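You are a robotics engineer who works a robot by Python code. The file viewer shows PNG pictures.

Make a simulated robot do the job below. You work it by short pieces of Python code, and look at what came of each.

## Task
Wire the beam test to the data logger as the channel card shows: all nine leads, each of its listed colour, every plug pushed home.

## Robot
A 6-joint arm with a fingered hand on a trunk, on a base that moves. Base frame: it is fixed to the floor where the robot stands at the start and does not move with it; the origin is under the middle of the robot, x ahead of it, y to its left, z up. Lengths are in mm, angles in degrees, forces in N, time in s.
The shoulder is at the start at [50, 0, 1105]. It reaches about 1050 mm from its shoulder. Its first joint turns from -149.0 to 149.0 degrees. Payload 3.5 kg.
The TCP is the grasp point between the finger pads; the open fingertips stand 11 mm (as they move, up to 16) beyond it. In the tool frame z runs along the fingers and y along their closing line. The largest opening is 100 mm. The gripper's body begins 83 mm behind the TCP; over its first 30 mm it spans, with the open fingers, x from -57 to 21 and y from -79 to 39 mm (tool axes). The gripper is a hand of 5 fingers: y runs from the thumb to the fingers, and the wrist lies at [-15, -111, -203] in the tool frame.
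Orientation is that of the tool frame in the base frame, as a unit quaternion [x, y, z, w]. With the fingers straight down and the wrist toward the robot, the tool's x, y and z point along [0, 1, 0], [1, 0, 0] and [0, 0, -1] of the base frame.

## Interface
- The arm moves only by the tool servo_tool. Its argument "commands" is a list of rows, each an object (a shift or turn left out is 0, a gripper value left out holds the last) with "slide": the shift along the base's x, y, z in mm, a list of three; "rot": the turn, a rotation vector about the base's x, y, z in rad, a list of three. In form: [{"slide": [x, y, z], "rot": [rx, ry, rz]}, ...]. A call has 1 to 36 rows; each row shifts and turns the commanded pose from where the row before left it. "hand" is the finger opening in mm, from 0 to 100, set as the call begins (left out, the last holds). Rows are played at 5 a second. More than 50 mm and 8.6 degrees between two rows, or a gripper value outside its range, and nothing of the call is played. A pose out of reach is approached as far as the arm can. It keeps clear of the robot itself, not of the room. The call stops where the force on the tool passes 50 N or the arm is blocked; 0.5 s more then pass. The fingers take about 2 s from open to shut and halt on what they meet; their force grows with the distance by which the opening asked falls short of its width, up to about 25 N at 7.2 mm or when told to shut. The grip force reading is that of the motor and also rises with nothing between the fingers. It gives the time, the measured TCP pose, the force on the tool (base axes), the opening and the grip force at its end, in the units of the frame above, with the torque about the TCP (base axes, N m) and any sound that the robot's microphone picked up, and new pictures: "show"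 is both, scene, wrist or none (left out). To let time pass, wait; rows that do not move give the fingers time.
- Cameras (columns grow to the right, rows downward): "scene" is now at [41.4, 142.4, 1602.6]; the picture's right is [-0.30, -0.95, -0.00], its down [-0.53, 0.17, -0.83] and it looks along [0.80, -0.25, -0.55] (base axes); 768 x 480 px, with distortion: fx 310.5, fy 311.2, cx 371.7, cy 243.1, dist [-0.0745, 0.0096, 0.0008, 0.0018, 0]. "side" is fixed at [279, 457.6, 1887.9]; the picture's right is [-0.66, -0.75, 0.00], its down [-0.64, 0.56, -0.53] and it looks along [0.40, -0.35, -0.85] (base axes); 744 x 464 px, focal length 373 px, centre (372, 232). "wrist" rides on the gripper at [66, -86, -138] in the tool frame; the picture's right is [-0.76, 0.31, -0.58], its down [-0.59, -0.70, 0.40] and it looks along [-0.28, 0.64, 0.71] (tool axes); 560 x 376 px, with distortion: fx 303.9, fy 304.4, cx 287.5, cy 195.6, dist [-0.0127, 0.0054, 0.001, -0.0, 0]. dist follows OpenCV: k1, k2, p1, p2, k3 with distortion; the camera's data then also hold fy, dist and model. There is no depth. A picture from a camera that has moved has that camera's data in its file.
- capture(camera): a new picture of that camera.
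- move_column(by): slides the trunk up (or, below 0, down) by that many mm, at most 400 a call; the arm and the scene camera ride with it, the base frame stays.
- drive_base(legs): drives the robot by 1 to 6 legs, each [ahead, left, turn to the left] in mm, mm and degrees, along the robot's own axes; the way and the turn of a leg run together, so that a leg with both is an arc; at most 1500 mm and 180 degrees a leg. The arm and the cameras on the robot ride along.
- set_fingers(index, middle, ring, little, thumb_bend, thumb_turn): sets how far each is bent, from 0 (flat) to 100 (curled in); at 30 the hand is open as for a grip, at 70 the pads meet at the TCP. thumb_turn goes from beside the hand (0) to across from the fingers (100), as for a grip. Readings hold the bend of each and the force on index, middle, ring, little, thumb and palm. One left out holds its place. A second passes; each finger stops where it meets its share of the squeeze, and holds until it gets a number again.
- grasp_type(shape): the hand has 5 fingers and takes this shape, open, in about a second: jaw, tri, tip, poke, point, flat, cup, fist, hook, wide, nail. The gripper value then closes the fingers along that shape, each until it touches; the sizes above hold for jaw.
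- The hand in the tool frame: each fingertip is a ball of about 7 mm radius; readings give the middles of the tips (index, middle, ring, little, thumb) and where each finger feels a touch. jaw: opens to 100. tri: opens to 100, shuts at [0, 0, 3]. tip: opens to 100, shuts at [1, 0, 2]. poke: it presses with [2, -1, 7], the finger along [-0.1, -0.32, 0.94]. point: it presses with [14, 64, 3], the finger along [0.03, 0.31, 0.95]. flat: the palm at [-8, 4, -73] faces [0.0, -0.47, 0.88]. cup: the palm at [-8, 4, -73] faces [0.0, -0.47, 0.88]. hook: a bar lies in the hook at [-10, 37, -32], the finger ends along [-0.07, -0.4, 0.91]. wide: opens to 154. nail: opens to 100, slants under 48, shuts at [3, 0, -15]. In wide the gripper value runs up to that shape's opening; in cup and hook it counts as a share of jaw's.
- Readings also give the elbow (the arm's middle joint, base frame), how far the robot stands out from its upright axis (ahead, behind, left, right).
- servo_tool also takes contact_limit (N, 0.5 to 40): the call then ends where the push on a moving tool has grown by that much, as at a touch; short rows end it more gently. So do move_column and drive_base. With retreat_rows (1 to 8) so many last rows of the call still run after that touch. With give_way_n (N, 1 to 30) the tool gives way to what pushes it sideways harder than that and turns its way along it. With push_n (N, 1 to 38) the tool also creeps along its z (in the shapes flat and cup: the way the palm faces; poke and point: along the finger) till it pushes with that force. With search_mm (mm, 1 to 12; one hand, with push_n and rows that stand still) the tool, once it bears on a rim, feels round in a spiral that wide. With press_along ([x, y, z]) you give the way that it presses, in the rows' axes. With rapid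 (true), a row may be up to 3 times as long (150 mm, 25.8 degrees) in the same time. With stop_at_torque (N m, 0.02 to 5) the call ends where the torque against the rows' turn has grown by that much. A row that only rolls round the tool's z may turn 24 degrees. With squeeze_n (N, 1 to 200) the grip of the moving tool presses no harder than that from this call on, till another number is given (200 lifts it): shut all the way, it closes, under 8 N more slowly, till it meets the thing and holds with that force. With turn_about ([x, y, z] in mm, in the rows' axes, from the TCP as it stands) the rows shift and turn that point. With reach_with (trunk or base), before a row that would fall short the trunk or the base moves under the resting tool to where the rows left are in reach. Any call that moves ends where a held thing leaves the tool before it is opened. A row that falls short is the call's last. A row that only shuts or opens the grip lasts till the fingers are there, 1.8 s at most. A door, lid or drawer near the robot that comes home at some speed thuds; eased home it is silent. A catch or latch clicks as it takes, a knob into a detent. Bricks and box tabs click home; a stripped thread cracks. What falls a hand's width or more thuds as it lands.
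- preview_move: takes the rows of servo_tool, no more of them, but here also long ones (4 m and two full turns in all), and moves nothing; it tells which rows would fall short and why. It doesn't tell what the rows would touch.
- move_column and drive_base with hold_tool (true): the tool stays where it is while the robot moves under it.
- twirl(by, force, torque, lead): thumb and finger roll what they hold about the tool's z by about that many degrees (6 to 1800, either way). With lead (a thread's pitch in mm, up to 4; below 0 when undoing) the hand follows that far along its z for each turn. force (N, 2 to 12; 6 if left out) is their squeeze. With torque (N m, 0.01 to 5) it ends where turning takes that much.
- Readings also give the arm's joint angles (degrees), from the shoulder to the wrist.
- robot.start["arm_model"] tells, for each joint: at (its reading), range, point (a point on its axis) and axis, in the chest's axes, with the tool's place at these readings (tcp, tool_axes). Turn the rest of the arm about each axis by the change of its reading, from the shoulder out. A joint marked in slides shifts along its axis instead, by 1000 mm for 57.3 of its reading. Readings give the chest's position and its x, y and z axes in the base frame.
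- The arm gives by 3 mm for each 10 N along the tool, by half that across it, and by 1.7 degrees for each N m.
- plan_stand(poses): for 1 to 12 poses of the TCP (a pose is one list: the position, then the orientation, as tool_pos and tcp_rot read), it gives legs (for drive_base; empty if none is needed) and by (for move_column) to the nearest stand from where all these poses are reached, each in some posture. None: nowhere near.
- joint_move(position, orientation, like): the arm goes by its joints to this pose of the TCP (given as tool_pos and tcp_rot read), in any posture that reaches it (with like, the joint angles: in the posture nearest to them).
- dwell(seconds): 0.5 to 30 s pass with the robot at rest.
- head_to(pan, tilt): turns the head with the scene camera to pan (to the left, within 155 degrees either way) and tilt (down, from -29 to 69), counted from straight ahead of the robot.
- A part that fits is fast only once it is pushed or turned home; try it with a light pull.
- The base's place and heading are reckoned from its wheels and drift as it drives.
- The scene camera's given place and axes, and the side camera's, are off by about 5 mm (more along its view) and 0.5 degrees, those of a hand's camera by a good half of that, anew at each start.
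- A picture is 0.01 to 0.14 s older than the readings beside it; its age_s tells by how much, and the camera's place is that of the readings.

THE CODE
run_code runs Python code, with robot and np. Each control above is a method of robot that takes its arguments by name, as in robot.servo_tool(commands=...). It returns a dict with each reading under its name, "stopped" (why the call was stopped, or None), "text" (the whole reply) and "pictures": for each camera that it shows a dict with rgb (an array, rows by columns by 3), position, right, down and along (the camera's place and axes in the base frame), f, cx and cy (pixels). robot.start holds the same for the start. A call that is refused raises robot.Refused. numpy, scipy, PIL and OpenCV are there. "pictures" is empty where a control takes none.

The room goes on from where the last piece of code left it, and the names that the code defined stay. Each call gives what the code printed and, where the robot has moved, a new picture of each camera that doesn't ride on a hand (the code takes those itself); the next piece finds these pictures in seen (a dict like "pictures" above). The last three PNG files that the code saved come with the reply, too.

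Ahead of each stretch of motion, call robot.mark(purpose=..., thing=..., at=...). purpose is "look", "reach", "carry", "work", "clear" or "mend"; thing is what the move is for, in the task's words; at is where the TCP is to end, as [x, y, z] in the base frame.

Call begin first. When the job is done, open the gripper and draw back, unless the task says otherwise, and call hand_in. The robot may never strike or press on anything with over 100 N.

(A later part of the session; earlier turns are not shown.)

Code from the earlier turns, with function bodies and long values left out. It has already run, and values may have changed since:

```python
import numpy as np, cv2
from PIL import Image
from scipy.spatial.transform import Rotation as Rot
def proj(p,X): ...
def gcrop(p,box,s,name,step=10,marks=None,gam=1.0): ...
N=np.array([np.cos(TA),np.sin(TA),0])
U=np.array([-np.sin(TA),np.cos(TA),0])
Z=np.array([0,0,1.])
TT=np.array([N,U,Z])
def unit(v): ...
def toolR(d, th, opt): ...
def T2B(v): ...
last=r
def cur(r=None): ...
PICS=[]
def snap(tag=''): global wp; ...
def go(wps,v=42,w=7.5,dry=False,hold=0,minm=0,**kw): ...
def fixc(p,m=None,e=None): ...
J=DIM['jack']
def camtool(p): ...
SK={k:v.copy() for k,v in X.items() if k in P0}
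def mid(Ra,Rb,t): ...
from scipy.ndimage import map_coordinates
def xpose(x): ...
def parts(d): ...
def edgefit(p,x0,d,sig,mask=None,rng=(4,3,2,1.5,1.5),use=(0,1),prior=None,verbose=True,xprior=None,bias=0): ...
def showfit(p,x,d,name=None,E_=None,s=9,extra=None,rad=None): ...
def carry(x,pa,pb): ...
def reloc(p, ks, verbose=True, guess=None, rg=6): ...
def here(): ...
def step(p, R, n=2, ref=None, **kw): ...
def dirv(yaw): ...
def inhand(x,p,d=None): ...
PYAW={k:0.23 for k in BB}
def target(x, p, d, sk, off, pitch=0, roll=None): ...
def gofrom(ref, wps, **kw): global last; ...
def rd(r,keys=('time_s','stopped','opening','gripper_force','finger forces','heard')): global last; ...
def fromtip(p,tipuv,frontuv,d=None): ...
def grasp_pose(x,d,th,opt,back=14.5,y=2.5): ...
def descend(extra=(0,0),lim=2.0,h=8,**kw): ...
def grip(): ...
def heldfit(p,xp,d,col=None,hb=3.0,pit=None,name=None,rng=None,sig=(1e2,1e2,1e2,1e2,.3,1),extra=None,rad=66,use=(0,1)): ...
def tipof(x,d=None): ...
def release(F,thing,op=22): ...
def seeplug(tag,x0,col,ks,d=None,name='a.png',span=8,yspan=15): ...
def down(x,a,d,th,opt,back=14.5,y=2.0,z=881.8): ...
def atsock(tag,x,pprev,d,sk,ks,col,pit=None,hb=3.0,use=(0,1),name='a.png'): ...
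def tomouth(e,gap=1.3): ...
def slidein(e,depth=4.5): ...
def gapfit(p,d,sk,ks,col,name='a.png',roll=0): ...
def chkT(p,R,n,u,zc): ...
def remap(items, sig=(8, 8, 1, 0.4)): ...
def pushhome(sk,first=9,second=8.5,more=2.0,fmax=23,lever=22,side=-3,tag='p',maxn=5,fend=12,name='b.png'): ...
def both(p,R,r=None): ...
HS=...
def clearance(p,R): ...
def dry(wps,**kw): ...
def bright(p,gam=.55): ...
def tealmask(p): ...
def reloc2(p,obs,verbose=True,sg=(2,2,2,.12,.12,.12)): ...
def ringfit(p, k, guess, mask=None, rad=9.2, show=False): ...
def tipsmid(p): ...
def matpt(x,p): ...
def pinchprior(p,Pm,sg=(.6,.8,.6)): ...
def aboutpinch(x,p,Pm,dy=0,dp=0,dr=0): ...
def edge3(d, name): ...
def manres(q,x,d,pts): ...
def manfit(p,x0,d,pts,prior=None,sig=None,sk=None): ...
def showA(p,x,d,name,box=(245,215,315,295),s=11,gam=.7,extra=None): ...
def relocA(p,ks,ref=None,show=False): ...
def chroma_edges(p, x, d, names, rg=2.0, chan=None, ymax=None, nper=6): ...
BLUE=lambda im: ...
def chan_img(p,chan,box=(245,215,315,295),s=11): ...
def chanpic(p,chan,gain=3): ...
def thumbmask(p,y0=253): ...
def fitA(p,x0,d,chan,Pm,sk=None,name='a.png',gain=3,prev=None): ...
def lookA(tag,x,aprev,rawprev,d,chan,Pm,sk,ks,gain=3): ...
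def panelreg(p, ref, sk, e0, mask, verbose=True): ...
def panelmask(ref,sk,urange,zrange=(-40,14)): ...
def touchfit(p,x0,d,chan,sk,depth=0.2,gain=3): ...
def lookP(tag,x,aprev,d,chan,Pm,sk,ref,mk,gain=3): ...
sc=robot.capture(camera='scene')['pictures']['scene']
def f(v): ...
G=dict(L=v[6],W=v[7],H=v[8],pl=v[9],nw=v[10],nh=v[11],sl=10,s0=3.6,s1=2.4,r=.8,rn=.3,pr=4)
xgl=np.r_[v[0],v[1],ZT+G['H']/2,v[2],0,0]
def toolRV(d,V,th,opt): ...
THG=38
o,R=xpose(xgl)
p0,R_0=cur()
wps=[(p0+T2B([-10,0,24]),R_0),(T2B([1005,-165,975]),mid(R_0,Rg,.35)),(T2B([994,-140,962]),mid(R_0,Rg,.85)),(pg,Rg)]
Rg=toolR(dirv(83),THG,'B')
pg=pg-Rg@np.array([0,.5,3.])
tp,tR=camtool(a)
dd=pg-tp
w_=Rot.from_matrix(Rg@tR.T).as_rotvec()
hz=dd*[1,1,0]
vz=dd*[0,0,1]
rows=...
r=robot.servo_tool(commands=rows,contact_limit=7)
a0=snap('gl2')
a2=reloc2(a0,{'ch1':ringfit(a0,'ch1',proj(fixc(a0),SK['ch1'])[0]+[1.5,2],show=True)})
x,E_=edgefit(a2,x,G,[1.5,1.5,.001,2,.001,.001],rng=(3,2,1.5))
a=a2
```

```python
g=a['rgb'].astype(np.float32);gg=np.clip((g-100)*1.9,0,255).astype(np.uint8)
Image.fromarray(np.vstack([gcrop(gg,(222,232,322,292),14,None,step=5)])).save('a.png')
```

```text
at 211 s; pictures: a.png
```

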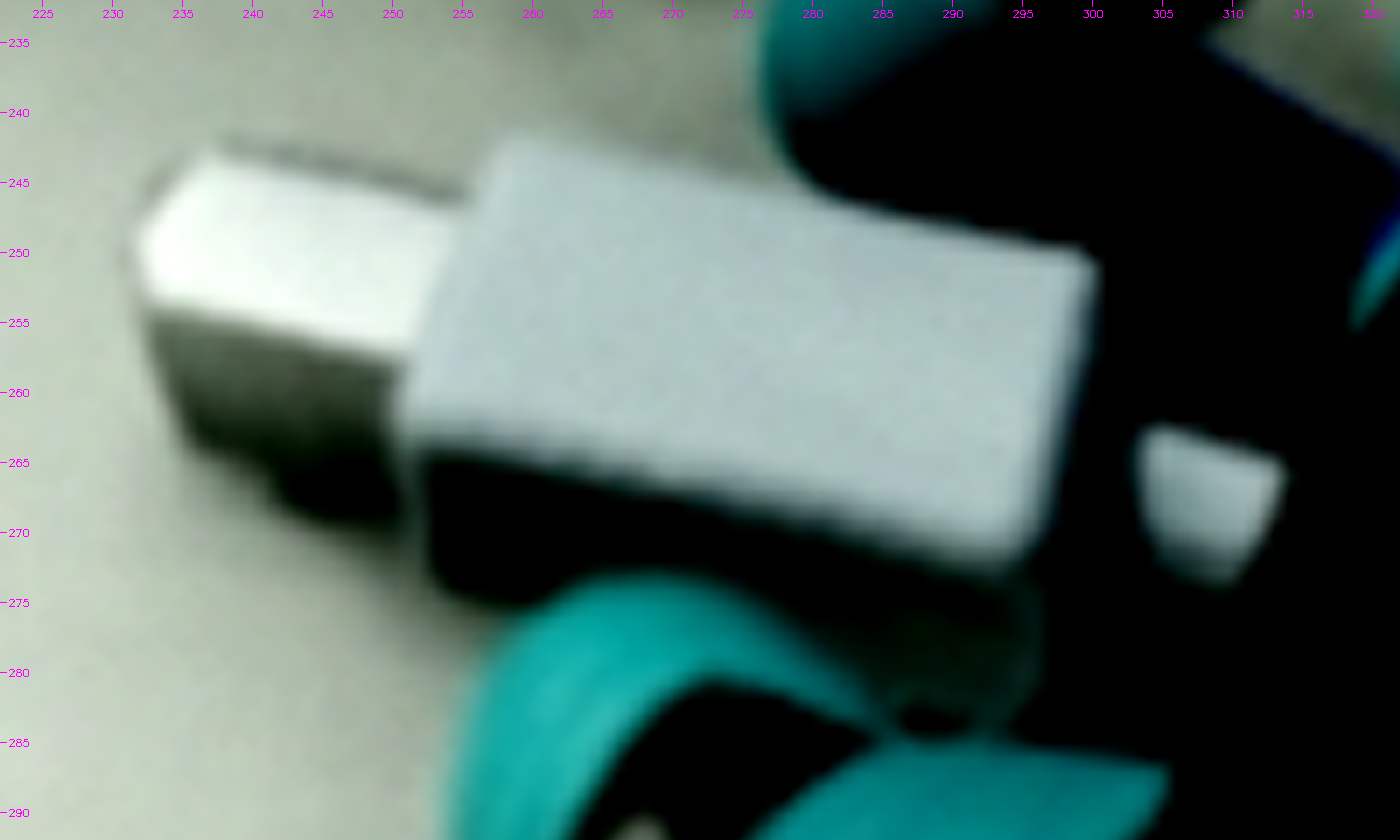

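```python
tp,tR=camtool(a);Rg=toolR(dirv(84),35,'B');w_=Rot.from_matrix(Rg@tR.T).as_rotvec()
r=robot.servo_tool(commands=[{'slide':[0,0,-1.0],'rot':[float(v) for v in w_/2]}]*2);rd(r);print(here(),TT@np.array(r['force']),r.get('touch'))
r=grip()
a0=snap('gl3');a3=reloc2(a0,{'ch1':ringfit(a0,'ch1',proj(fixc(a0),SK['ch1'])[0]+[1.5,2],show=True)})
G.update(L=26.4,r=1.0)
x,E_=edgefit(a3,x+[2,0,0,-3,0,0],G,[3,1.5,.5,4,.5,3],rng=(3,2,1.5));inhand(x,a3,G);showfit(a3,x,G,'a.png',E_,rad=70);a=a3;print(matpt(x,a))
```

```text
time_s:211.7 | opening:24.5 | gripper_force:0.0 | finger forces:[0.0, 0.0, 0.0, 0.0, 0.0, 0.0]
[ 995.5 -143.2  881.2] [-3.1 -0.7  5.4] None
time_s:213.2 | opening:16.5 | gripper_force:22.4 | finger forces:[22.5, 0.0, 0.0, 0.0, 22.5, 0.0]
   table [ 994.9 -141.7  881.6] F [-0.7 -0.5  1.2] M [-0.09, -0.044, -0.05]
[0.7, 12.8, 3.1] [1.4, -11.0, 1.9] [[0.9, 10.5, 3.0], None, None, None, [1.1, -5.2, 2.2]]
ch1 n 72 b 0.83 med 0.06 [325.4 133.5]
reloc ['ch1'] shift [-0.1  2.9 -0. ] rot [0.02, 0.01, 0.03] res [-0.0, -0.0]
gl3 fit [ 998.4 -121.6  879.8   90.5   -0.2    7.7] sd [0.3 0.1 0.4 0.7 0.5 1.9] n 48 med|e| 0.44 mean -0.27
   centre in tool [1.8 2.  3.8] tcp [ 996.1 -138.2  881.9]
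[-14.4   1.4   0.4]
at 213 s; pictures: scene, side, a.png
```

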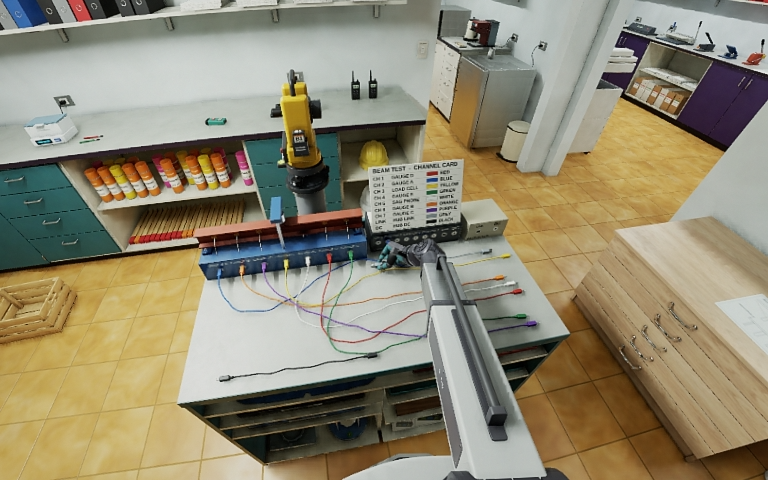

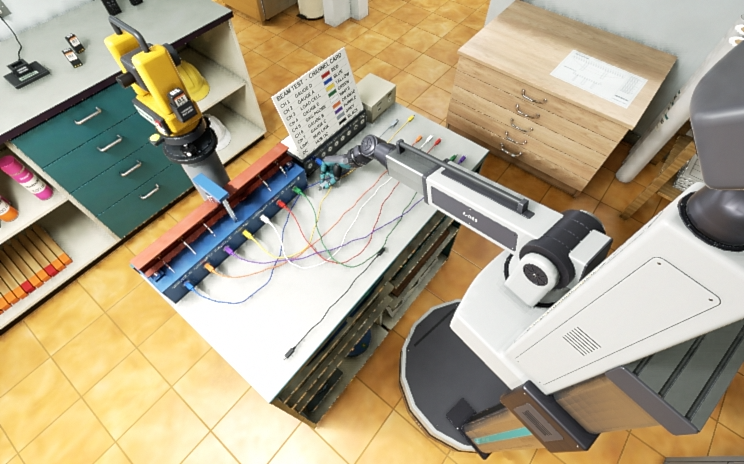

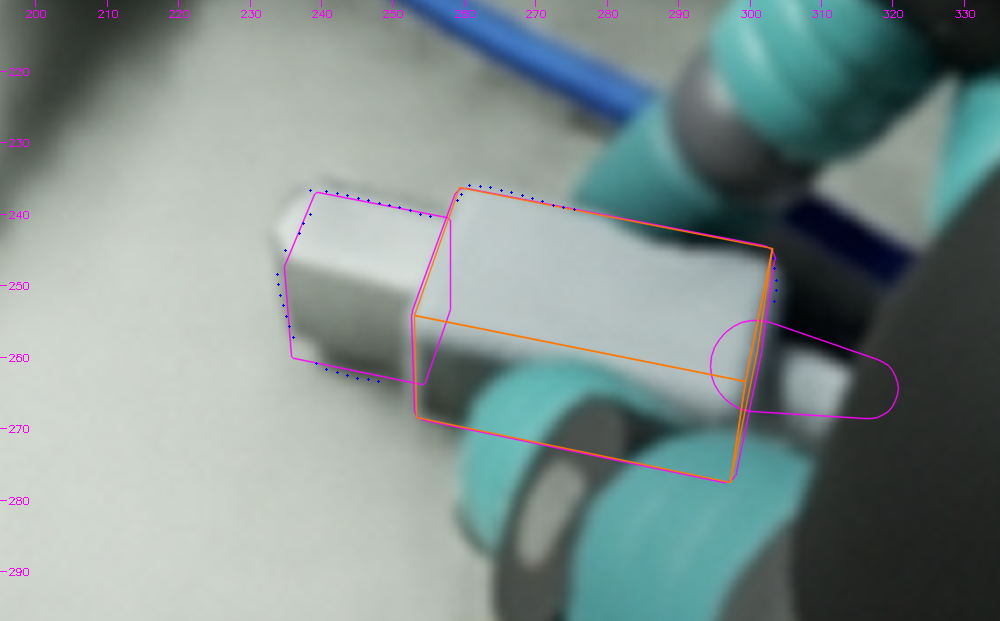

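```python
G.update(pl=11.3)
xg,ag=x.copy(),a
pt,Rt_=target(x,a,G,'link',12,pitch=0,roll=90);p0,R_0=camtool(a);print(TT@pt,clearance(pt+N*23,Rt_))
w1=[(p0+T2B([-14,0,14]),R_0),(T2B([945,-165,910]),R_0),(T2B([922,-235,922]),mid(R_0,Rt_,.25))]
w2=[(T2B([940,-320,940]),mid(R_0,Rt_,.62)),(T2B([995,-383,928]),mid(R_0,Rt_,.95)),(pt,Rt_)]
dry(w1+w2)
robot.mark(purpose='carry',thing='grey lead, left plug',at=list(pt+N*23))
gofrom(a,w1)
a0=snap('gl4');gcrop(bright(a0,.85),(0,0,560,376),2,'b.png',step=20);print(last['finger forces'])
sc=robot.capture(camera='scene')['pictures']['scene'];sd_=robot.capture(camera='side')['pictures']['side']
Image.fromarray(np.hstack([gcrop(sc,(345,225,465,315),7,None),gcrop(sd_,(290,125,410,215),7,None)])).save('c.png')
```

```text
[1026.6 -392.1  919.9] (6.1, 'log', 1)
19 [(23.0, 'table', 6), (35.1, 'table', 6), (36.9, 'table', 6), (36.8, 'table', 6), (36.4, 'table', 6), (36.6, 'table', 6), (38.0, 'table', 6), (40.4, 'table', 6), (43.2, 'table', 9), (43.3, 'table', 9), (43.2, 'table', 9), (42.4, 'table', 9), (40.9, 'table', 9), (39.1, 'table', 2), (34.5, 'table', 2), (29.4, 'table', 2), (24.0, 'table', 2), (17.0, 'table', 2), (11.5, 'table', 2)]
[[46, -45, -17], [45, -53, -8], [43, -60, 11], [41, -67, 31], [41, -73, 50], [42, -78, 70], [44, -80, 86], [44, -80, 86]] margin 23
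every row is in reach
fingertips at the last pose, as now bent (base frame): [[1083.0, -198.0, 907.0], [1058.0, -228.0, 942.0], [1042.0, -228.0, 947.0], [1030.0, -232.0, 947.0], [1084.0, -196.0, 930.0]]
time_s:215.2 | opening:5.5 | gripper_force:10.9 | finger forces:[13.2, 0.1, 0.1, 0.0, 13.3, 0.1]
   table [ 921.7 -239.6  922.2] err [-0.3 -4.6  0.2] [-0.1  0.   0.3] F [-0.5 -0.4 -0.3]
[13.2, 0.1, 0.1, 0.0, 13.3, 0.1]
at 215 s; pictures: scene, side, b.png, c.png
```

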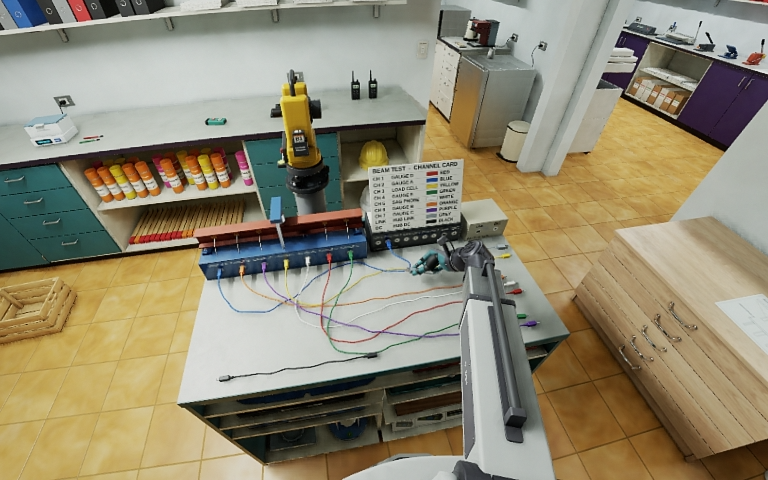

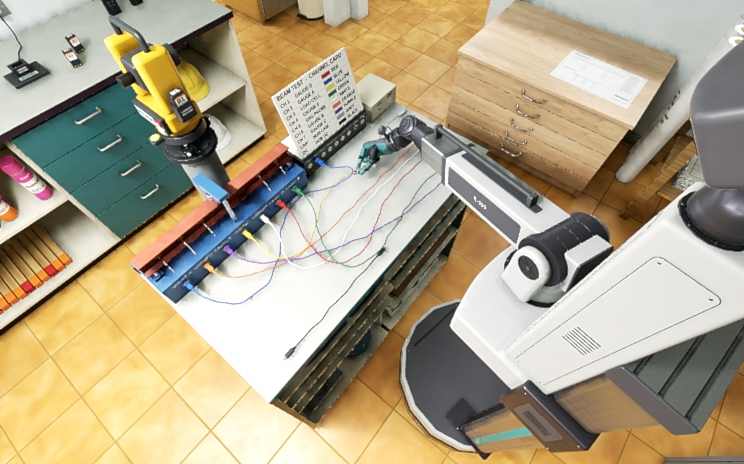

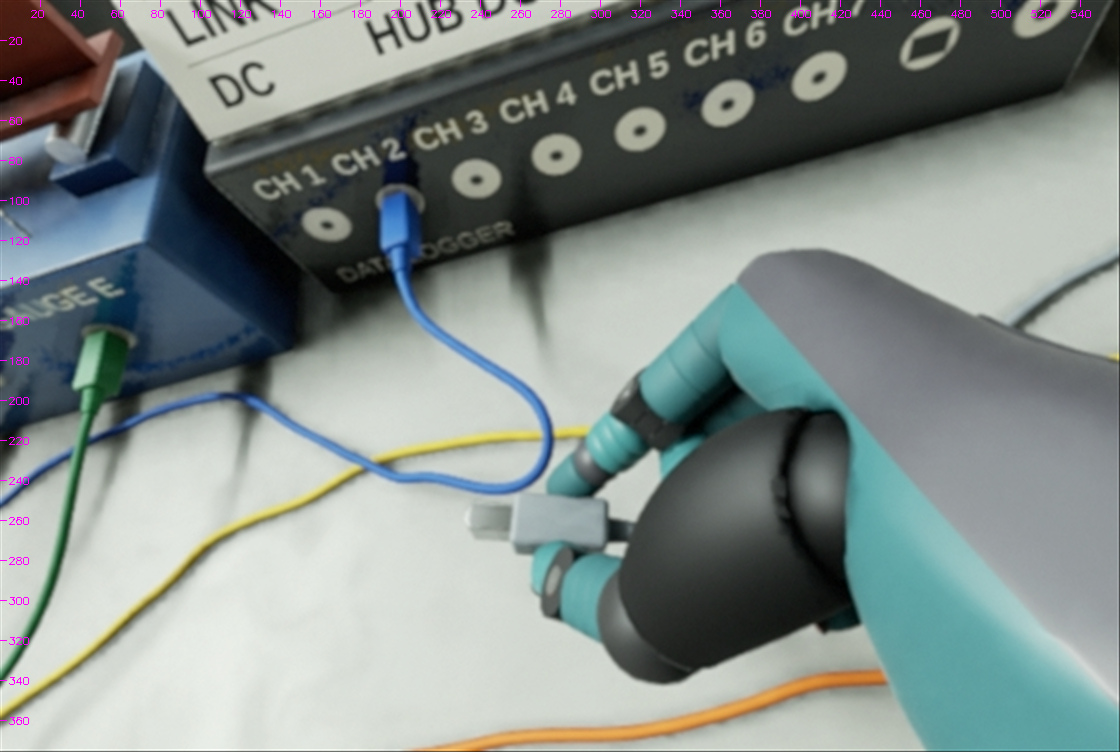

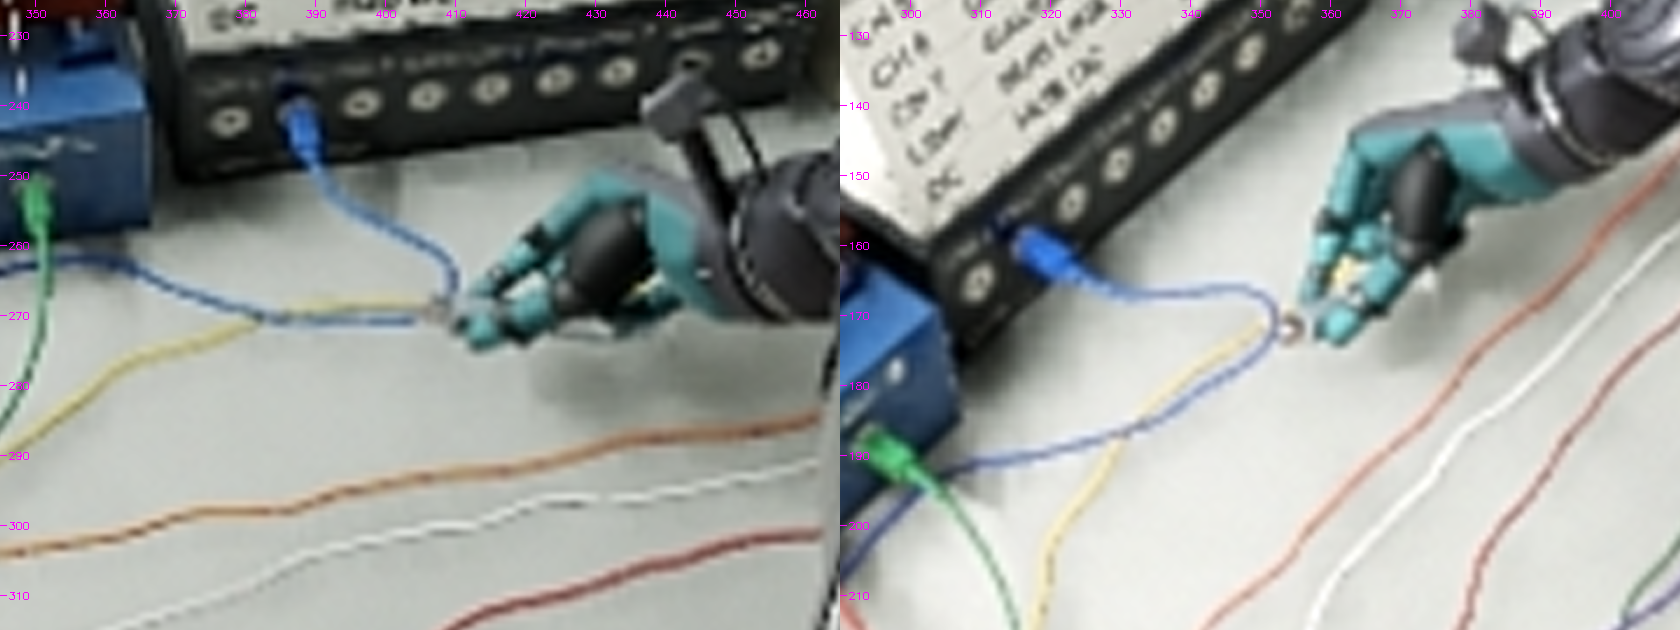

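```python
a=reloc(a0,['ch1','ch3','ch4','ch5','ch6','ch7','link'])
gapfit(a,J,'ch2',None,'blue',name=None)
print(last['fingertips'][0],last['fingertips'][4],last['touch'])
g=a['rgb'].astype(np.float32);gg=np.clip((g-40)*1.4,0,255).astype(np.uint8)
gcrop(gg,(222,232,322,292),14,'a.png',step=5);
```

```text
reloc ['ch1', 'ch3', 'ch4', 'ch5', 'ch6', 'ch7', 'link'] shift [-1.1  4.6 -0.2] rot [-0.06, 0.02, -0.06] res [0.2, -0.1, -0.1, 0.0, -0.1, 0.0, -0.1, 0.0, -0.1, 0.0, 0.0, -0.0, 0.1, -0.0]
gl4 fit [1068.1 -182.3  917.2    1.7    1.     2.6] sd [0.5 0.6 0.2 1.8 1.3 4.6] n 7 med|e| 0.15 mean -0.15
   gap ch2 0.5 side -0.4
[1.2, 11.1, 2.5] [-5.2, -12.0, 3.1] [[-0.7, 7.4, 3.4], None, None, None, [-3.1, -7.8, 2.9]]
at 215 s; pictures: a.png
```

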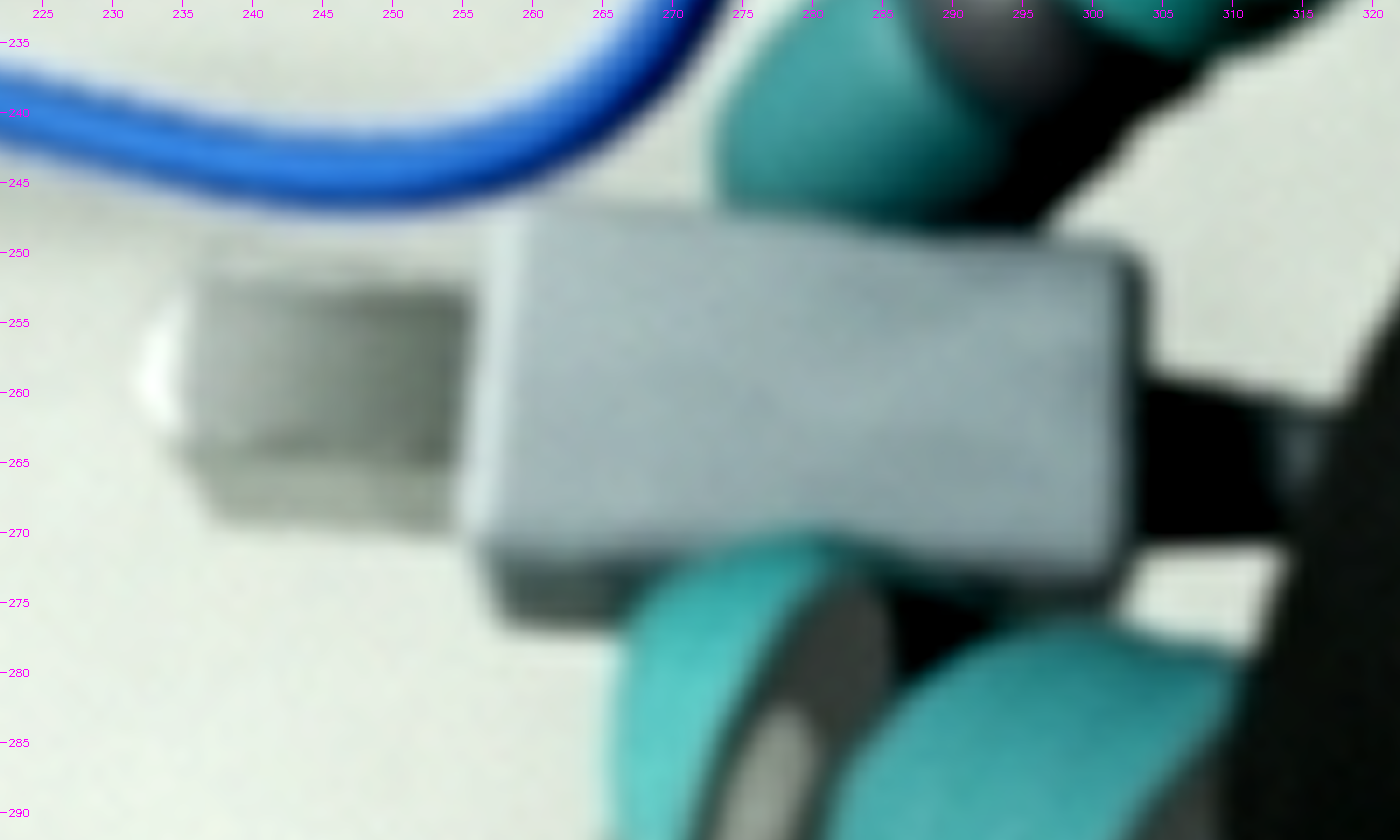

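```python
xc=carry(xg,ag,a);Pm=np.array([-14.4,0,0.6])
x4,E_=edgefit(a,aboutpinch(xc,a,Pm,10,0,-22),G,[1e2,1e2,1e2,1e2,4,1e2],rng=(4,3,2,1.5),prior=pinchprior(a,Pm));print('carried',xc);showfit(a,x4,G,'b.png',E_,rad=60)
xm=(x4+xc)/2;xm=aboutpinch(xm,a,Pm)
pt,Rt_=target(xm,a,G,'link',15,pitch=0,roll=90);print(TT@pt,clearance(pt+N*26,Rt_),both(pt,Rt_))
p0,R_0=camtool(a)
w2=[(T2B([940,-320,940]),mid(R_0,Rt_,.5)),(T2B([992,-383,928]),mid(R_0,Rt_,.93)),(pt,Rt_)]
dry(w2)
```

```text
gl4 fit [ 922.7 -220.6  922.6   78.5   11.8   -2.1] sd [0.2 0.2 0.5 0.4 1.2 0.9] n 57 med|e| 0.27 mean 0.06
carried [ 928.2 -220.7  923.5   70.    12.9   26. ]
[1025.6 -394.4  916.4] (3.1, 'log', 1) ([[23, 77, 0, 16, -128, 86, -89], [23, 77, 0, 16, 52, -86, 91]], 767)
15 [(38.6, 'table', 6), (41.1, 'table', 6), (43.4, 'table', 9), (42.1, 'table', 9), (40.7, 'table', 9), (39.2, 'table', 9), (37.7, 'table', 9), (36.2, 'table', 9), (34.9, 'table', 9), (31.5, 'table', 2), (27.2, 'table', 2), (22.7, 'table', 2), (17.9, 'table', 2), (9.9, 'table', 2), (3.3, 'table', 2)]
[[43, -60, 9], [42, -68, 28], [44, -76, 46], [46, -82, 64], [50, -86, 82], [52, -86, 91]] margin 15
every row is in reach
fingertips at the last pose, as now bent (base frame): [[1080.0, -197.0, 905.0], [1054.0, -241.0, 934.0], [1039.0, -240.0, 941.0], [1027.0, -243.0, 942.0], [1079.0, -196.0, 929.0]]
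at 215 s; pictures: scene, side, b.png
```

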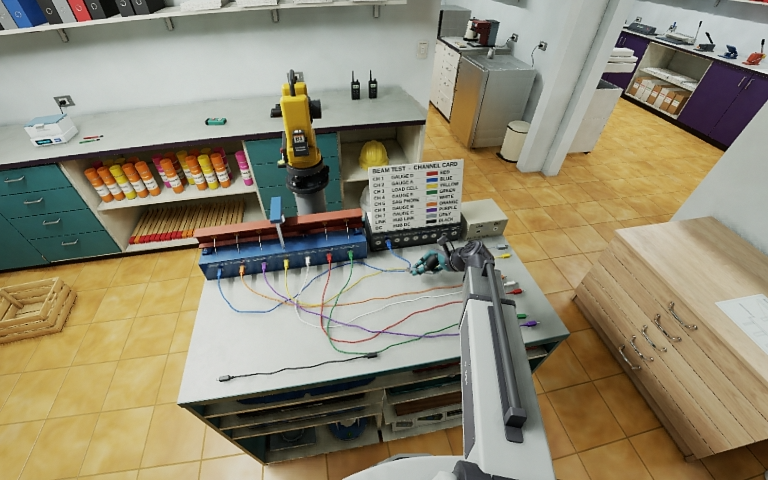

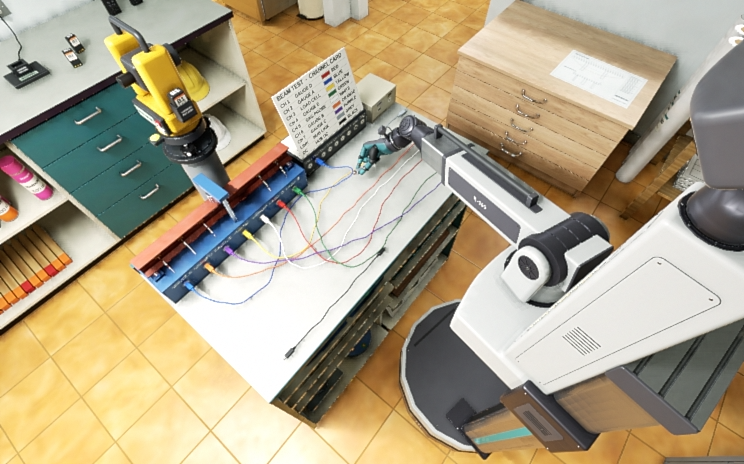

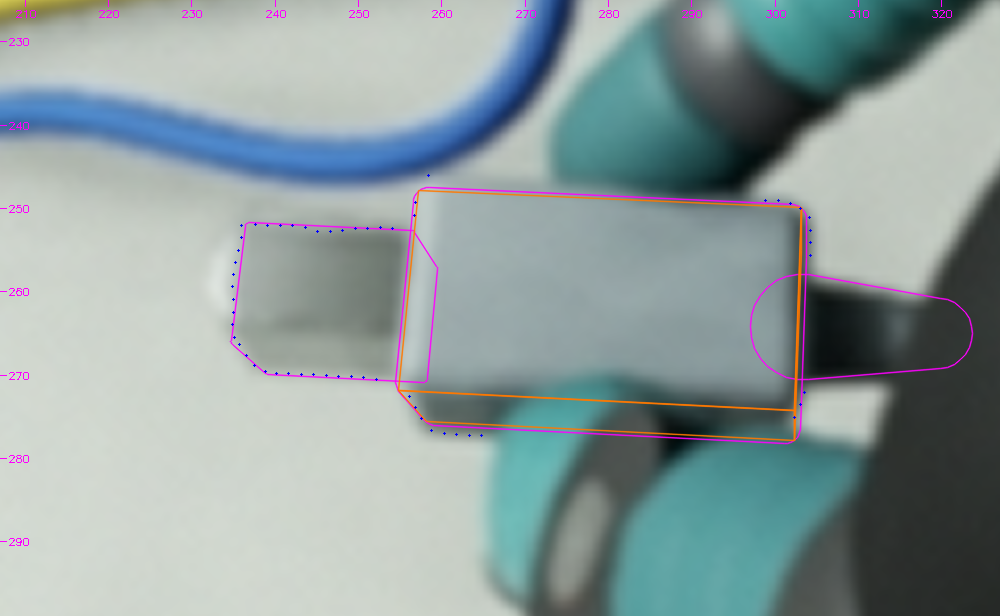

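```python
xm=aboutpinch(x4*.35+xc*.65,a,Pm)
pt,Rt_=target(xm,a,G,'link',14,pitch=0,roll=90);pt=pt+Z*3;print(clearance(pt,Rt_))
w2=[(T2B([940,-320,940]),mid(R_0,Rt_,.5)),(T2B([992,-383,930]),mid(R_0,Rt_,.93)),(pt,Rt_)]
gofrom(a,w2,squeeze_n=6)
a0=snap('gl5');print(last['fingertips'][0],last['fingertips'][4]);gcrop(bright(a0,.85),(0,0,560,376),2.4,'b.png',step=20,marks=proj(fixc(a0),list(SK.values())))
showfit(a0,carry(xm,a,a0),G,'a.png',rad=70,extra=[SK['link']]);
```

```text
(7.7, 'table', 2)
time_s:218.6 | opening:9.0 | gripper_force:2.7 | finger forces:[6.1, 0.0, 0.0, 0.0, 5.9, 0.0]
   table [1026.8 -397.1  920.5] err [ 0.2 -2.7  0.9] [ 0.2 -0.2 -0.1] F [ 0.6 -0.   0.1]
[1.0, 12.5, 3.1] [-2.4, -12.1, 2.6]
at 219 s; pictures: scene, side, b.png, a.png
```

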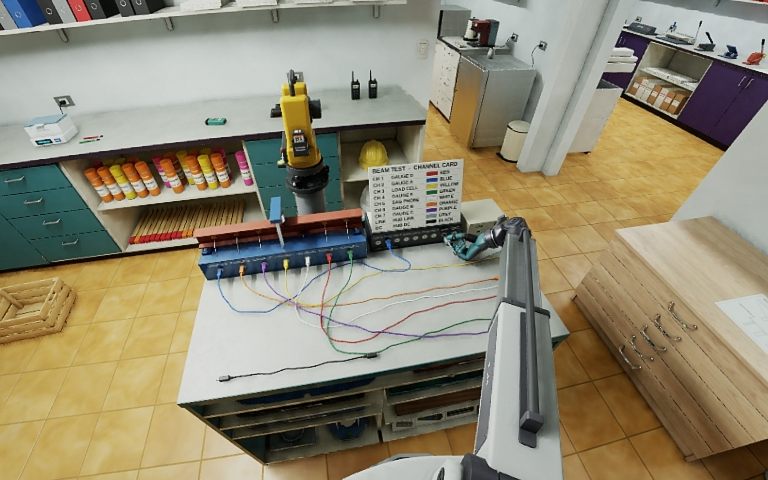

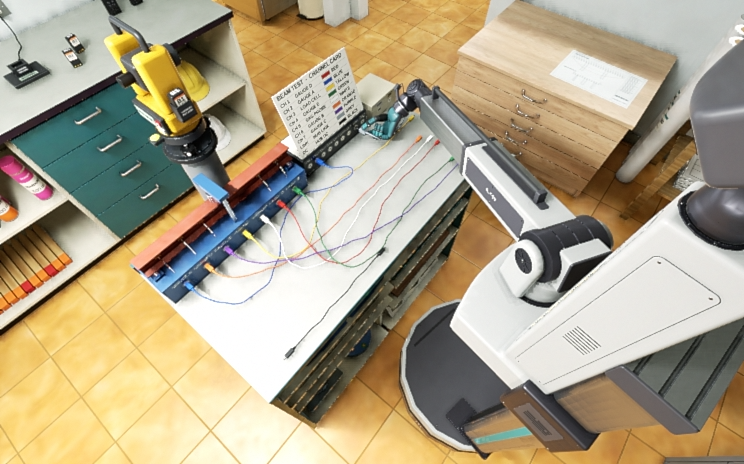

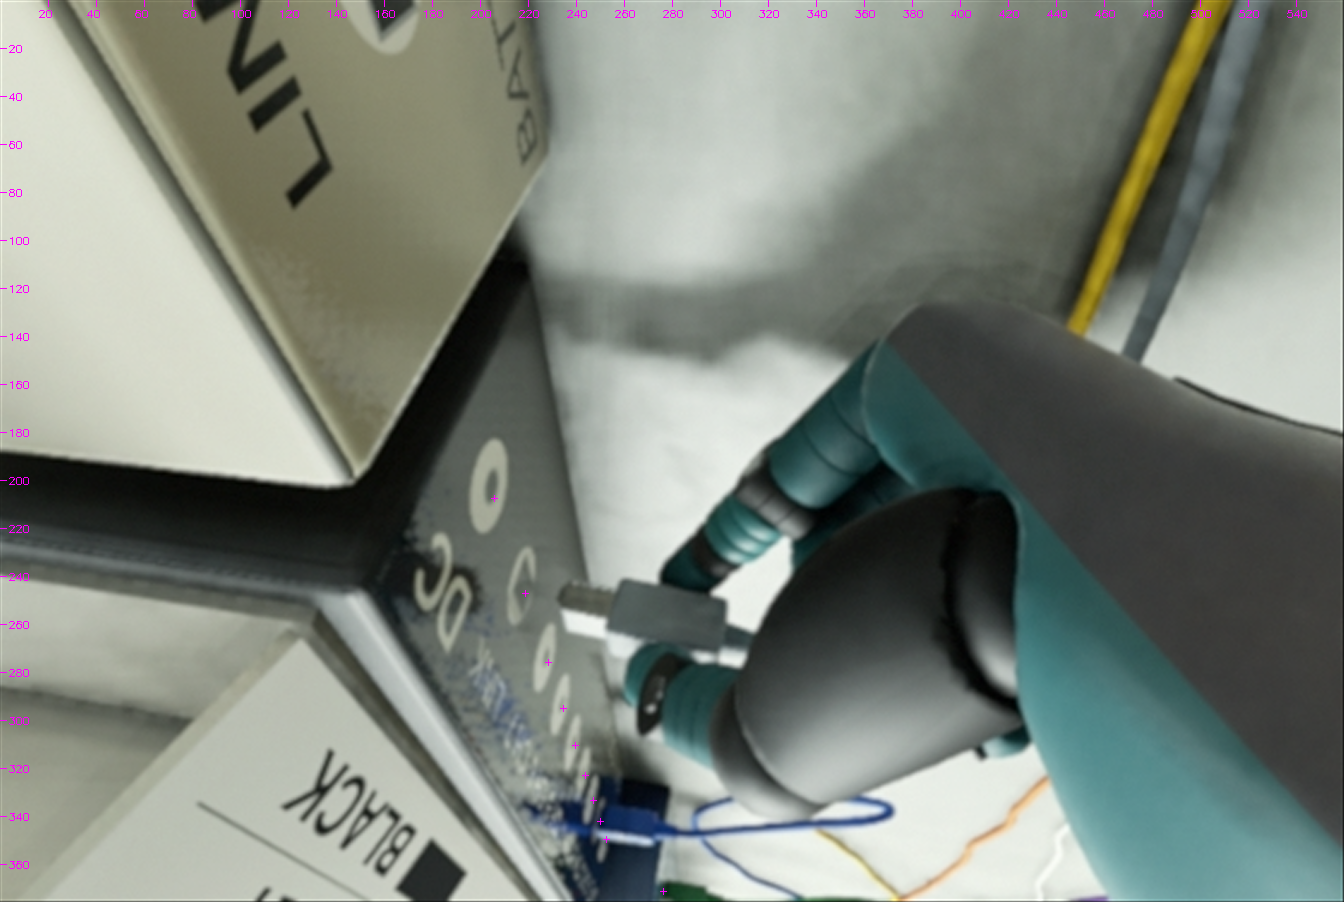

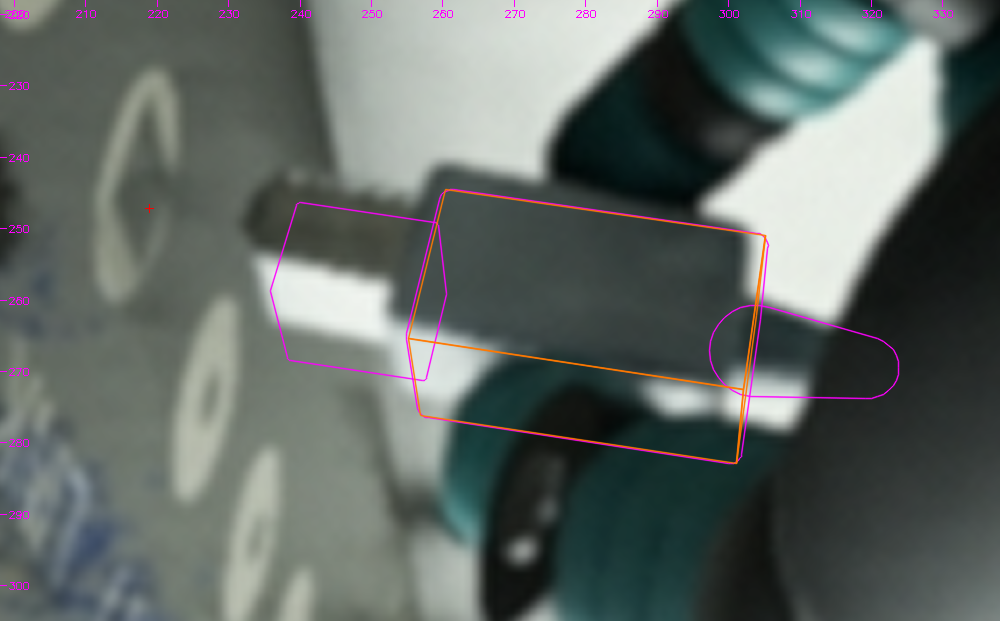

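```python
def relocR(p,guess,show=True): return reloc2(p,{k:ringfit(p,k,g,show=show,mask=tealmask(p)*0) for k,g in guess.items()})
a=relocR(a0,{'dc':(203.3,202.5),'ch7':(226.8,274),'ch6':(233.2,293.5)})
print(proj(fixc(a),SK['link']),ringfit(a0,'link',proj(fixc(a),SK['link'])[0],show=True))
x0=aboutpinch(carry(xm,[p for p in PICS if p['tag']=='gl4'][0],a0),a,Pm)
Pm=np.array([-14.6,0,0.6]);G.update(L=26.6,W=14.2,H=14.2,r=1.2)
def fitB(p,x0,d,Pm,sk=None,name='a.png',sig=(1e2,1e2,1e2,6,6,8),rng=(4,3,2,1.5),use=(0,1),sg=(.7,.8,.7),gam=.8):
    pb=bright(p,gam);x,E_=edgefit(pb,x0,d,sig,rng=rng,prior=pinchprior(p,Pm,sg),mask=maskB(p),use=use)
    e=TT@(SK[sk]-tipof(x,d)) if sk else None;print('  e',e,'prior',pinchprior(p,Pm,sg)(x),'tips',p['r']['fingertips'][0],p['r']['fingertips'][4])
    ex=None if sk is None else [SK[sk]]+([SK[sk]+U*i*6.3+Z*j*4.3 for i in(-1,1) for j in(-1,1)] if 'link' in sk else [])
    if name: showfit(pb,x,d,name,E_,rad=62,extra=ex)
    return x,e
def maskB(p):
    m=tealmask(p).copy();m[:,308:]=1;t=tealmask(p);t[:262]=0;t[:,:245]=0;t[320:]=0;ys,xs=np.nonzero(t[:,:300])
    if len(xs)>20: cv2.fillConvexPoly(m,cv2.convexHull(np.c_[xs,ys].astype(np.int32)),1)
    return m
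x,e=fitB(a,x0,G,Pm,'link');inhand(x,a,G)
```

```text
dc n 72 b 0.38 med 0.13 [203.9 202.4]
ch7 n 72 b 0.18 med 0.1 [226.9 273.7]
ch6 n 72 b 0.2 med 0.11 [233.4 293.3]
reloc ['dc', 'ch7', 'ch6'] shift [ 0.2  4.5 -0.2] rot [-0.08, -0.01, 0.05] res [-0.0, 0.1, 0.0, -0.1, 0.0, -0.0]
link n 58 b 0.4 med 0.09 [217.3 243.9]
[[217.3 243.9]] [217.3 243.9]
gl5 fit [1042.9 -388.5  920.6   -1.4   -2.3   84.2] sd [0.1 0.5 0.3 1.3 0.8 1. ] n 68 med|e| 0.36 mean 0.13
  e [12.3 -2.1 -2.9] prior [0.2 0.4 1.3] tips [1.0, 12.5, 3.1] [-2.4, -12.1, 2.6]
   centre in tool [0.2 0.5 5. ] tcp [1026.5 -392.1  921.9]
at 219 s; pictures: a.png
```

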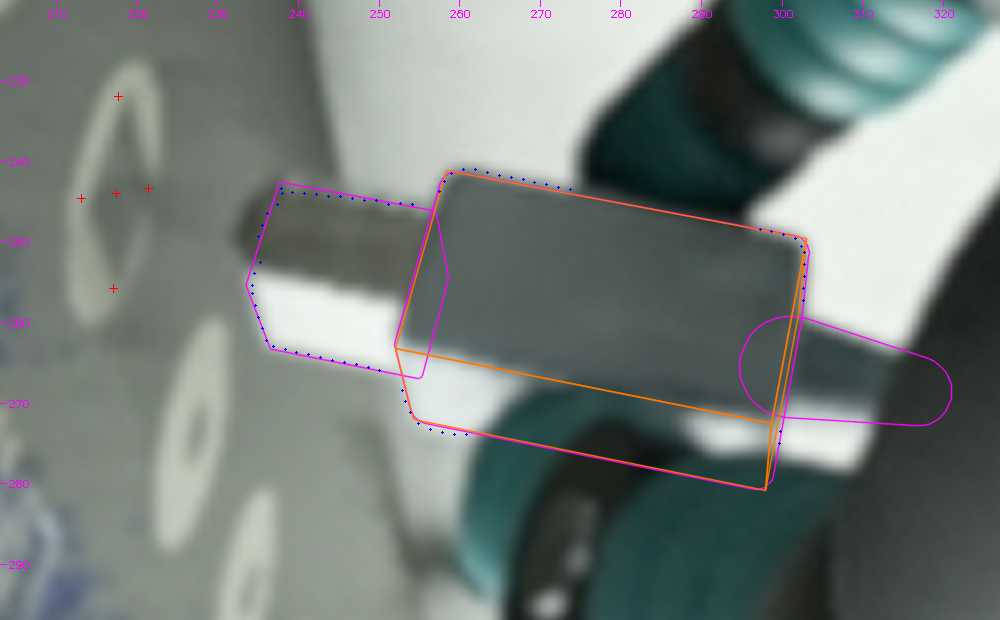

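```python
def inneredge(p,x,d,sy=1,sz=1,part='n',rg=3,tt=(.15,.85)):
    # points of strongest brightness change across a long inner edge, and a residual function for them
    q=fixc(p);g=p['rgb'].astype(np.float32).mean(2)
    if part=='n': A_=np.array([0,sy*(d['nw']/2-.1),sz*(d['nh']/2-.1)]);B_=A_+[d['pl'],0,0]
    else: k=.293*d['r'];A_=np.array([0,sy*(d['W']/2-k),sz*(d['H']/2-k)]);B_=A_-[d['L'],0,0]
    def line(x):
        o,R=xpose(x);P=proj(q,o+np.array([A_,B_])@R.T);e_=P[1]-P[0];return P,e_,unit(np.array([e_[1],-e_[0]]))
    P,e_,nv=line(x);E=[]
    for t in np.linspace(*tt,6):
        uv=P[0]+t*e_;t_=np.arange(-rg-1,rg+1.01,.25);L_=uv+t_[:,None]*nv;pr=map_coordinates(g,[L_[:,1],L_[:,0]],order=1)**1.5;gr=np.abs(pr[8:]-pr[:-8]);w_=np.maximum(gr-.7*gr.max(),0);E.append(uv+nv*(w_*t_[4:-4]).sum()/w_.sum())
    E=np.array(E)
    def f(x):
        P,e_,nv=line(x);return (E-P[0])@nv/.6
    return f
def fitG(p,x0,d,Pm,sk=None,name='a.png',sy=1,sz=1,use=(0,1),nose=True):
    x,e=fitB(p,x0,d,Pm,None,None,use=use);fs=[inneredge(p,x,d,sy,sz,'b',tt=(.08,.25))]+([inneredge(p,x,d,sy,sz,'n',tt=(.15,.85) if nose is True else nose)] if nose else []);pp=pinchprior(p,Pm,(.7,.8,.7));pb=bright(p,.8)
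    x,E_=edgefit(pb,x,d,(1e2,1e2,1e2,6,6,8),rng=(2,1.5),prior=lambda x:np.concatenate([pp(x)]+[f(x) for f in fs]),mask=maskB(p),use=use)
    e=TT@(SK[sk]-tipof(x,d)) if sk else None;print('  e',e,'inner',[round(float(f(x).mean()*.6),1) for f in fs],'prior',pp(x))
    ex=None if sk is None else [SK[sk]]+[SK[sk]+U*i*6.3+Z*j*4.3 for i in(-1,1) for j in(-1,1)]
    if name: showfit(pb,x,d,name,E_,rad=62,extra=ex)
    return x,e
G.update(nw=7.8,nh=11.6,pl=11.2)
x,e=fitG(a,x,G,Pm,'link',name='b.png')
pt,Rt_=target(x,a,G,'link',3.6,pitch=0,roll=90);tp,tR=camtool(a);print(TT@(pt-tp),np.degrees(TT@Rot.from_matrix(Rt_@tR.T).as_rotvec()),clearance(pt,Rt_))
step(pt,Rt_,n=3,ref=a);print(TT@np.array(last['force']),last['moment'])
ap,rawp=a,a0;a0=snap('gl6');a=relocA(a0,['dc','ch7','ch6'],ref=(rawp,ap),show=True);x,e=fitG(a,carry(x,ap,a),G,Pm,'link')
```

```text
gl5 fit [1042.9 -388.7  920.7   -1.    -2.6   86. ] sd [0.1 0.5 0.3 1.2 0.8 1. ] n 70 med|e| 0.25 mean 0.03
  e None prior [0.5 0.2 1. ] tips [1.0, 12.5, 3.1] [-2.4, -12.1, 2.6]
gl5 fit [1042.9 -388.7  920.7   -0.5   -3.4   86.6] sd [0.1 0.5 0.2 1.3 0.8 0.6] n 65 med|e| 0.28 mean 0.04
  e [12.4 -2.  -2.8] inner [-0.5, -0.6] prior [ 0.6 -0.   0.8]
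[ 8.7 -1.9 -4.6] [ 3.3 -3.4 -0.2] (3.2, 'table', 2)
time_s:223.0 | opening:9.4 | gripper_force:3.7 | finger forces:[4.5, 0.0, 0.1, 0.0, 4.2, 0.0]
[ 0.2  0.2 -0.2] [-0.01, -0.03, 0.01]
dc n 72 b 0.43 med 0.18 [218.2 217.6]
ch7 n 65 b 0.18 med 0.08 [240.  279.6]
ch6 n 72 b 0.25 med 0.11 [245.9 296.1]
reloc ['dc', 'ch7', 'ch6'] shift [0.3 5.3 0.9] rot [-0.09, -0.02, 0.03] res [-0.0, 0.1, 0.0, -0.2, 0.0, 0.0]
gl6 fit [1052.5 -390.1  915.7    4.6   -1.4   92.2] sd [0.1 0.5 0.2 1.2 0.6 1.1] n 62 med|e| 0.24 mean -0.01
  e None prior [0.6 0.1 0.5] tips [1.0, 12.5, 3.1] [-0.7, -13.1, 2.2]
gl6 fit [1052.5 -390.4  915.8    4.4   -1.4   90.9] sd [0.1 0.5 0.2 1.2 0.6 0.6] n 61 med|e| 0.3 mean -0.02
  e [ 2.9 -1.3  1.6] inner [-0.5, -0.4] prior [ 0.7 -0.2  0.1]
at 223 s; pictures: scene, side, b.png, a.png
```

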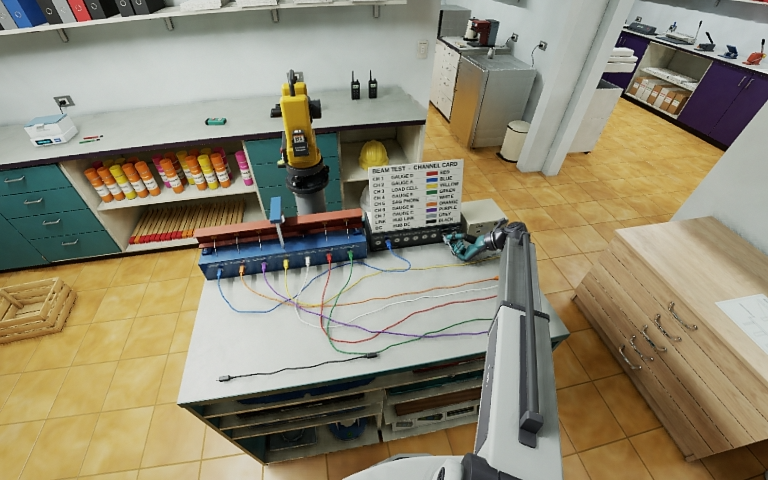

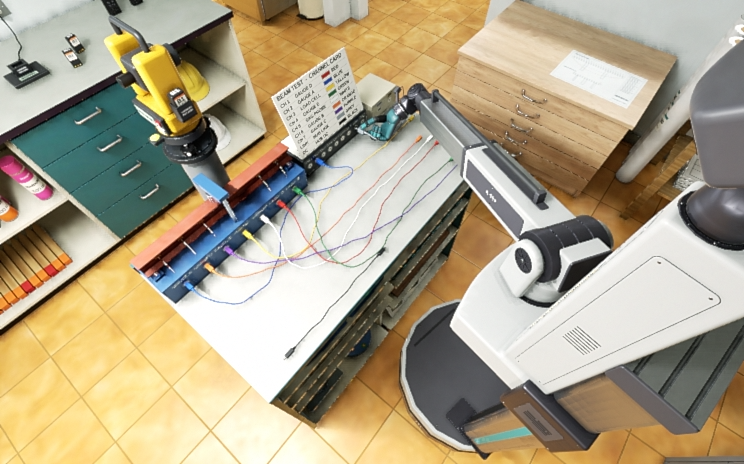

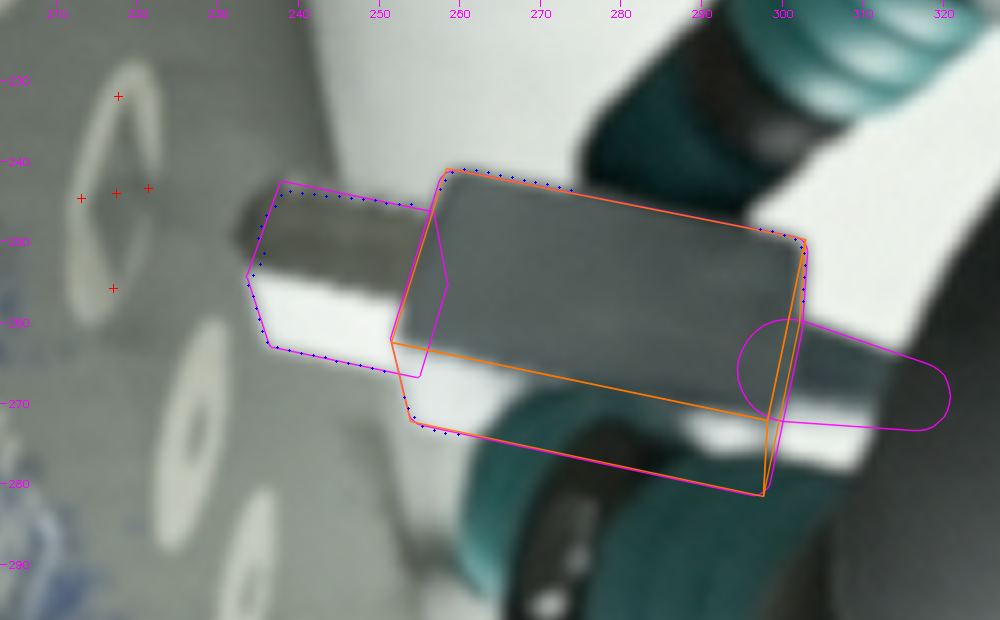

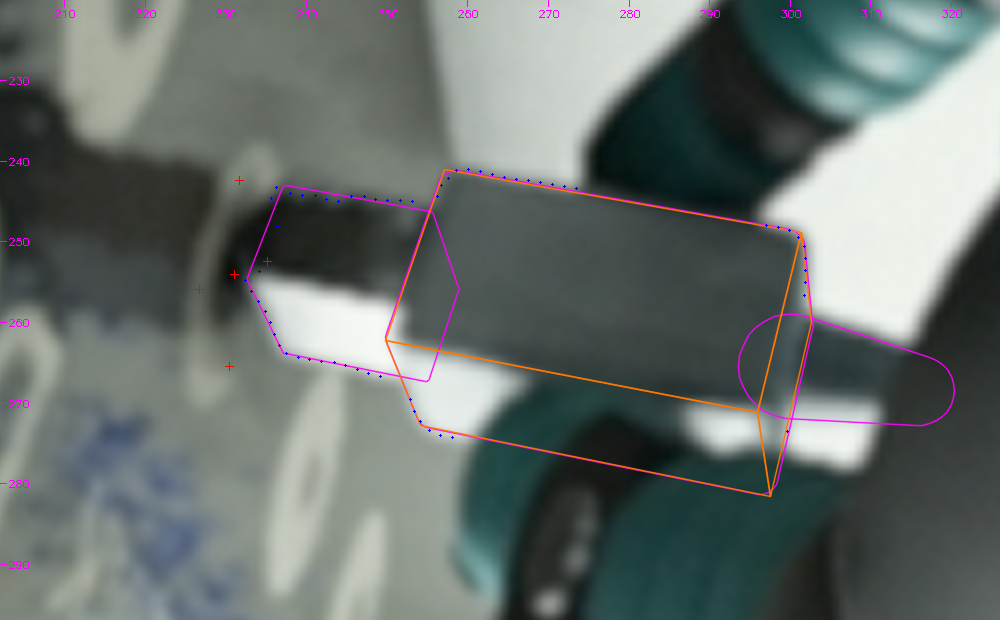

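```python
pt,Rt_=target(x,a,G,'link',3.0,pitch=0,roll=90);tp,tR=camtool(a);print(TT@(pt-tp),np.degrees(TT@Rot.from_matrix(Rt_@tR.T).as_rotvec()),clearance(pt,Rt_))
step(pt,Rt_,n=2,ref=a,squeeze_n=10);print(TT@np.array(last['force']),last['moment'])
ap,rawp=a,a0;a0=snap('gl7');a=relocA(a0,['dc','ch7','ch6'],ref=(rawp,ap),show=True);x,e=fitG(a,carry(x,ap,a),G,Pm,'link')
```

```text
[-0.4  1.2  1. ] [-0.8 -1.5 -4.9] (2.7, 'table', 2)
time_s:226.6 | opening:17.5 | gripper_force:4.7 | finger forces:[5.0, 0.0, 0.0, 0.1, 4.9, 0.1]
[-0.1 -0.8 -0.1] [0.01, -0.02, 0.03]
dc n 70 b 0.54 med 0.15 [214.8 214.4]
ch7 n 66 b 0.18 med 0.07 [245.7 279.5]
ch6 n 61 b 0.2 med 0.12 [254.3 297.2]
reloc ['dc', 'ch7', 'ch6'] shift [0.4 4.3 0.3] rot [-0.08, -0.02, 0.04] res [-0.0, 0.1, 0.1, -0.2, -0.0, 0.0]
gl7 fit [1052.6 -391.4  916.5   -1.3   -1.3   94.3] sd [0.2 0.4 0.2 1.2 0.6 1.1] n 67 med|e| 0.23 mean -0.1
  e None prior [ 0.9 -0.6 -0.4] tips [0.8, 13.9, 3.2] [-0.5, -11.9, 3.5]
gl7 fit [1052.4 -391.9  916.9   -2.2   -0.9   90.6] sd [0.2 0.4 0.2 1.2 0.6 0.7] n 64 med|e| 0.33 mean -0.3
  e [2.9 1.6 0.5] inner [-0.8, -0.2] prior [ 1.  -0.9 -0.9]
at 227 s; pictures: scene, side, a.png
```

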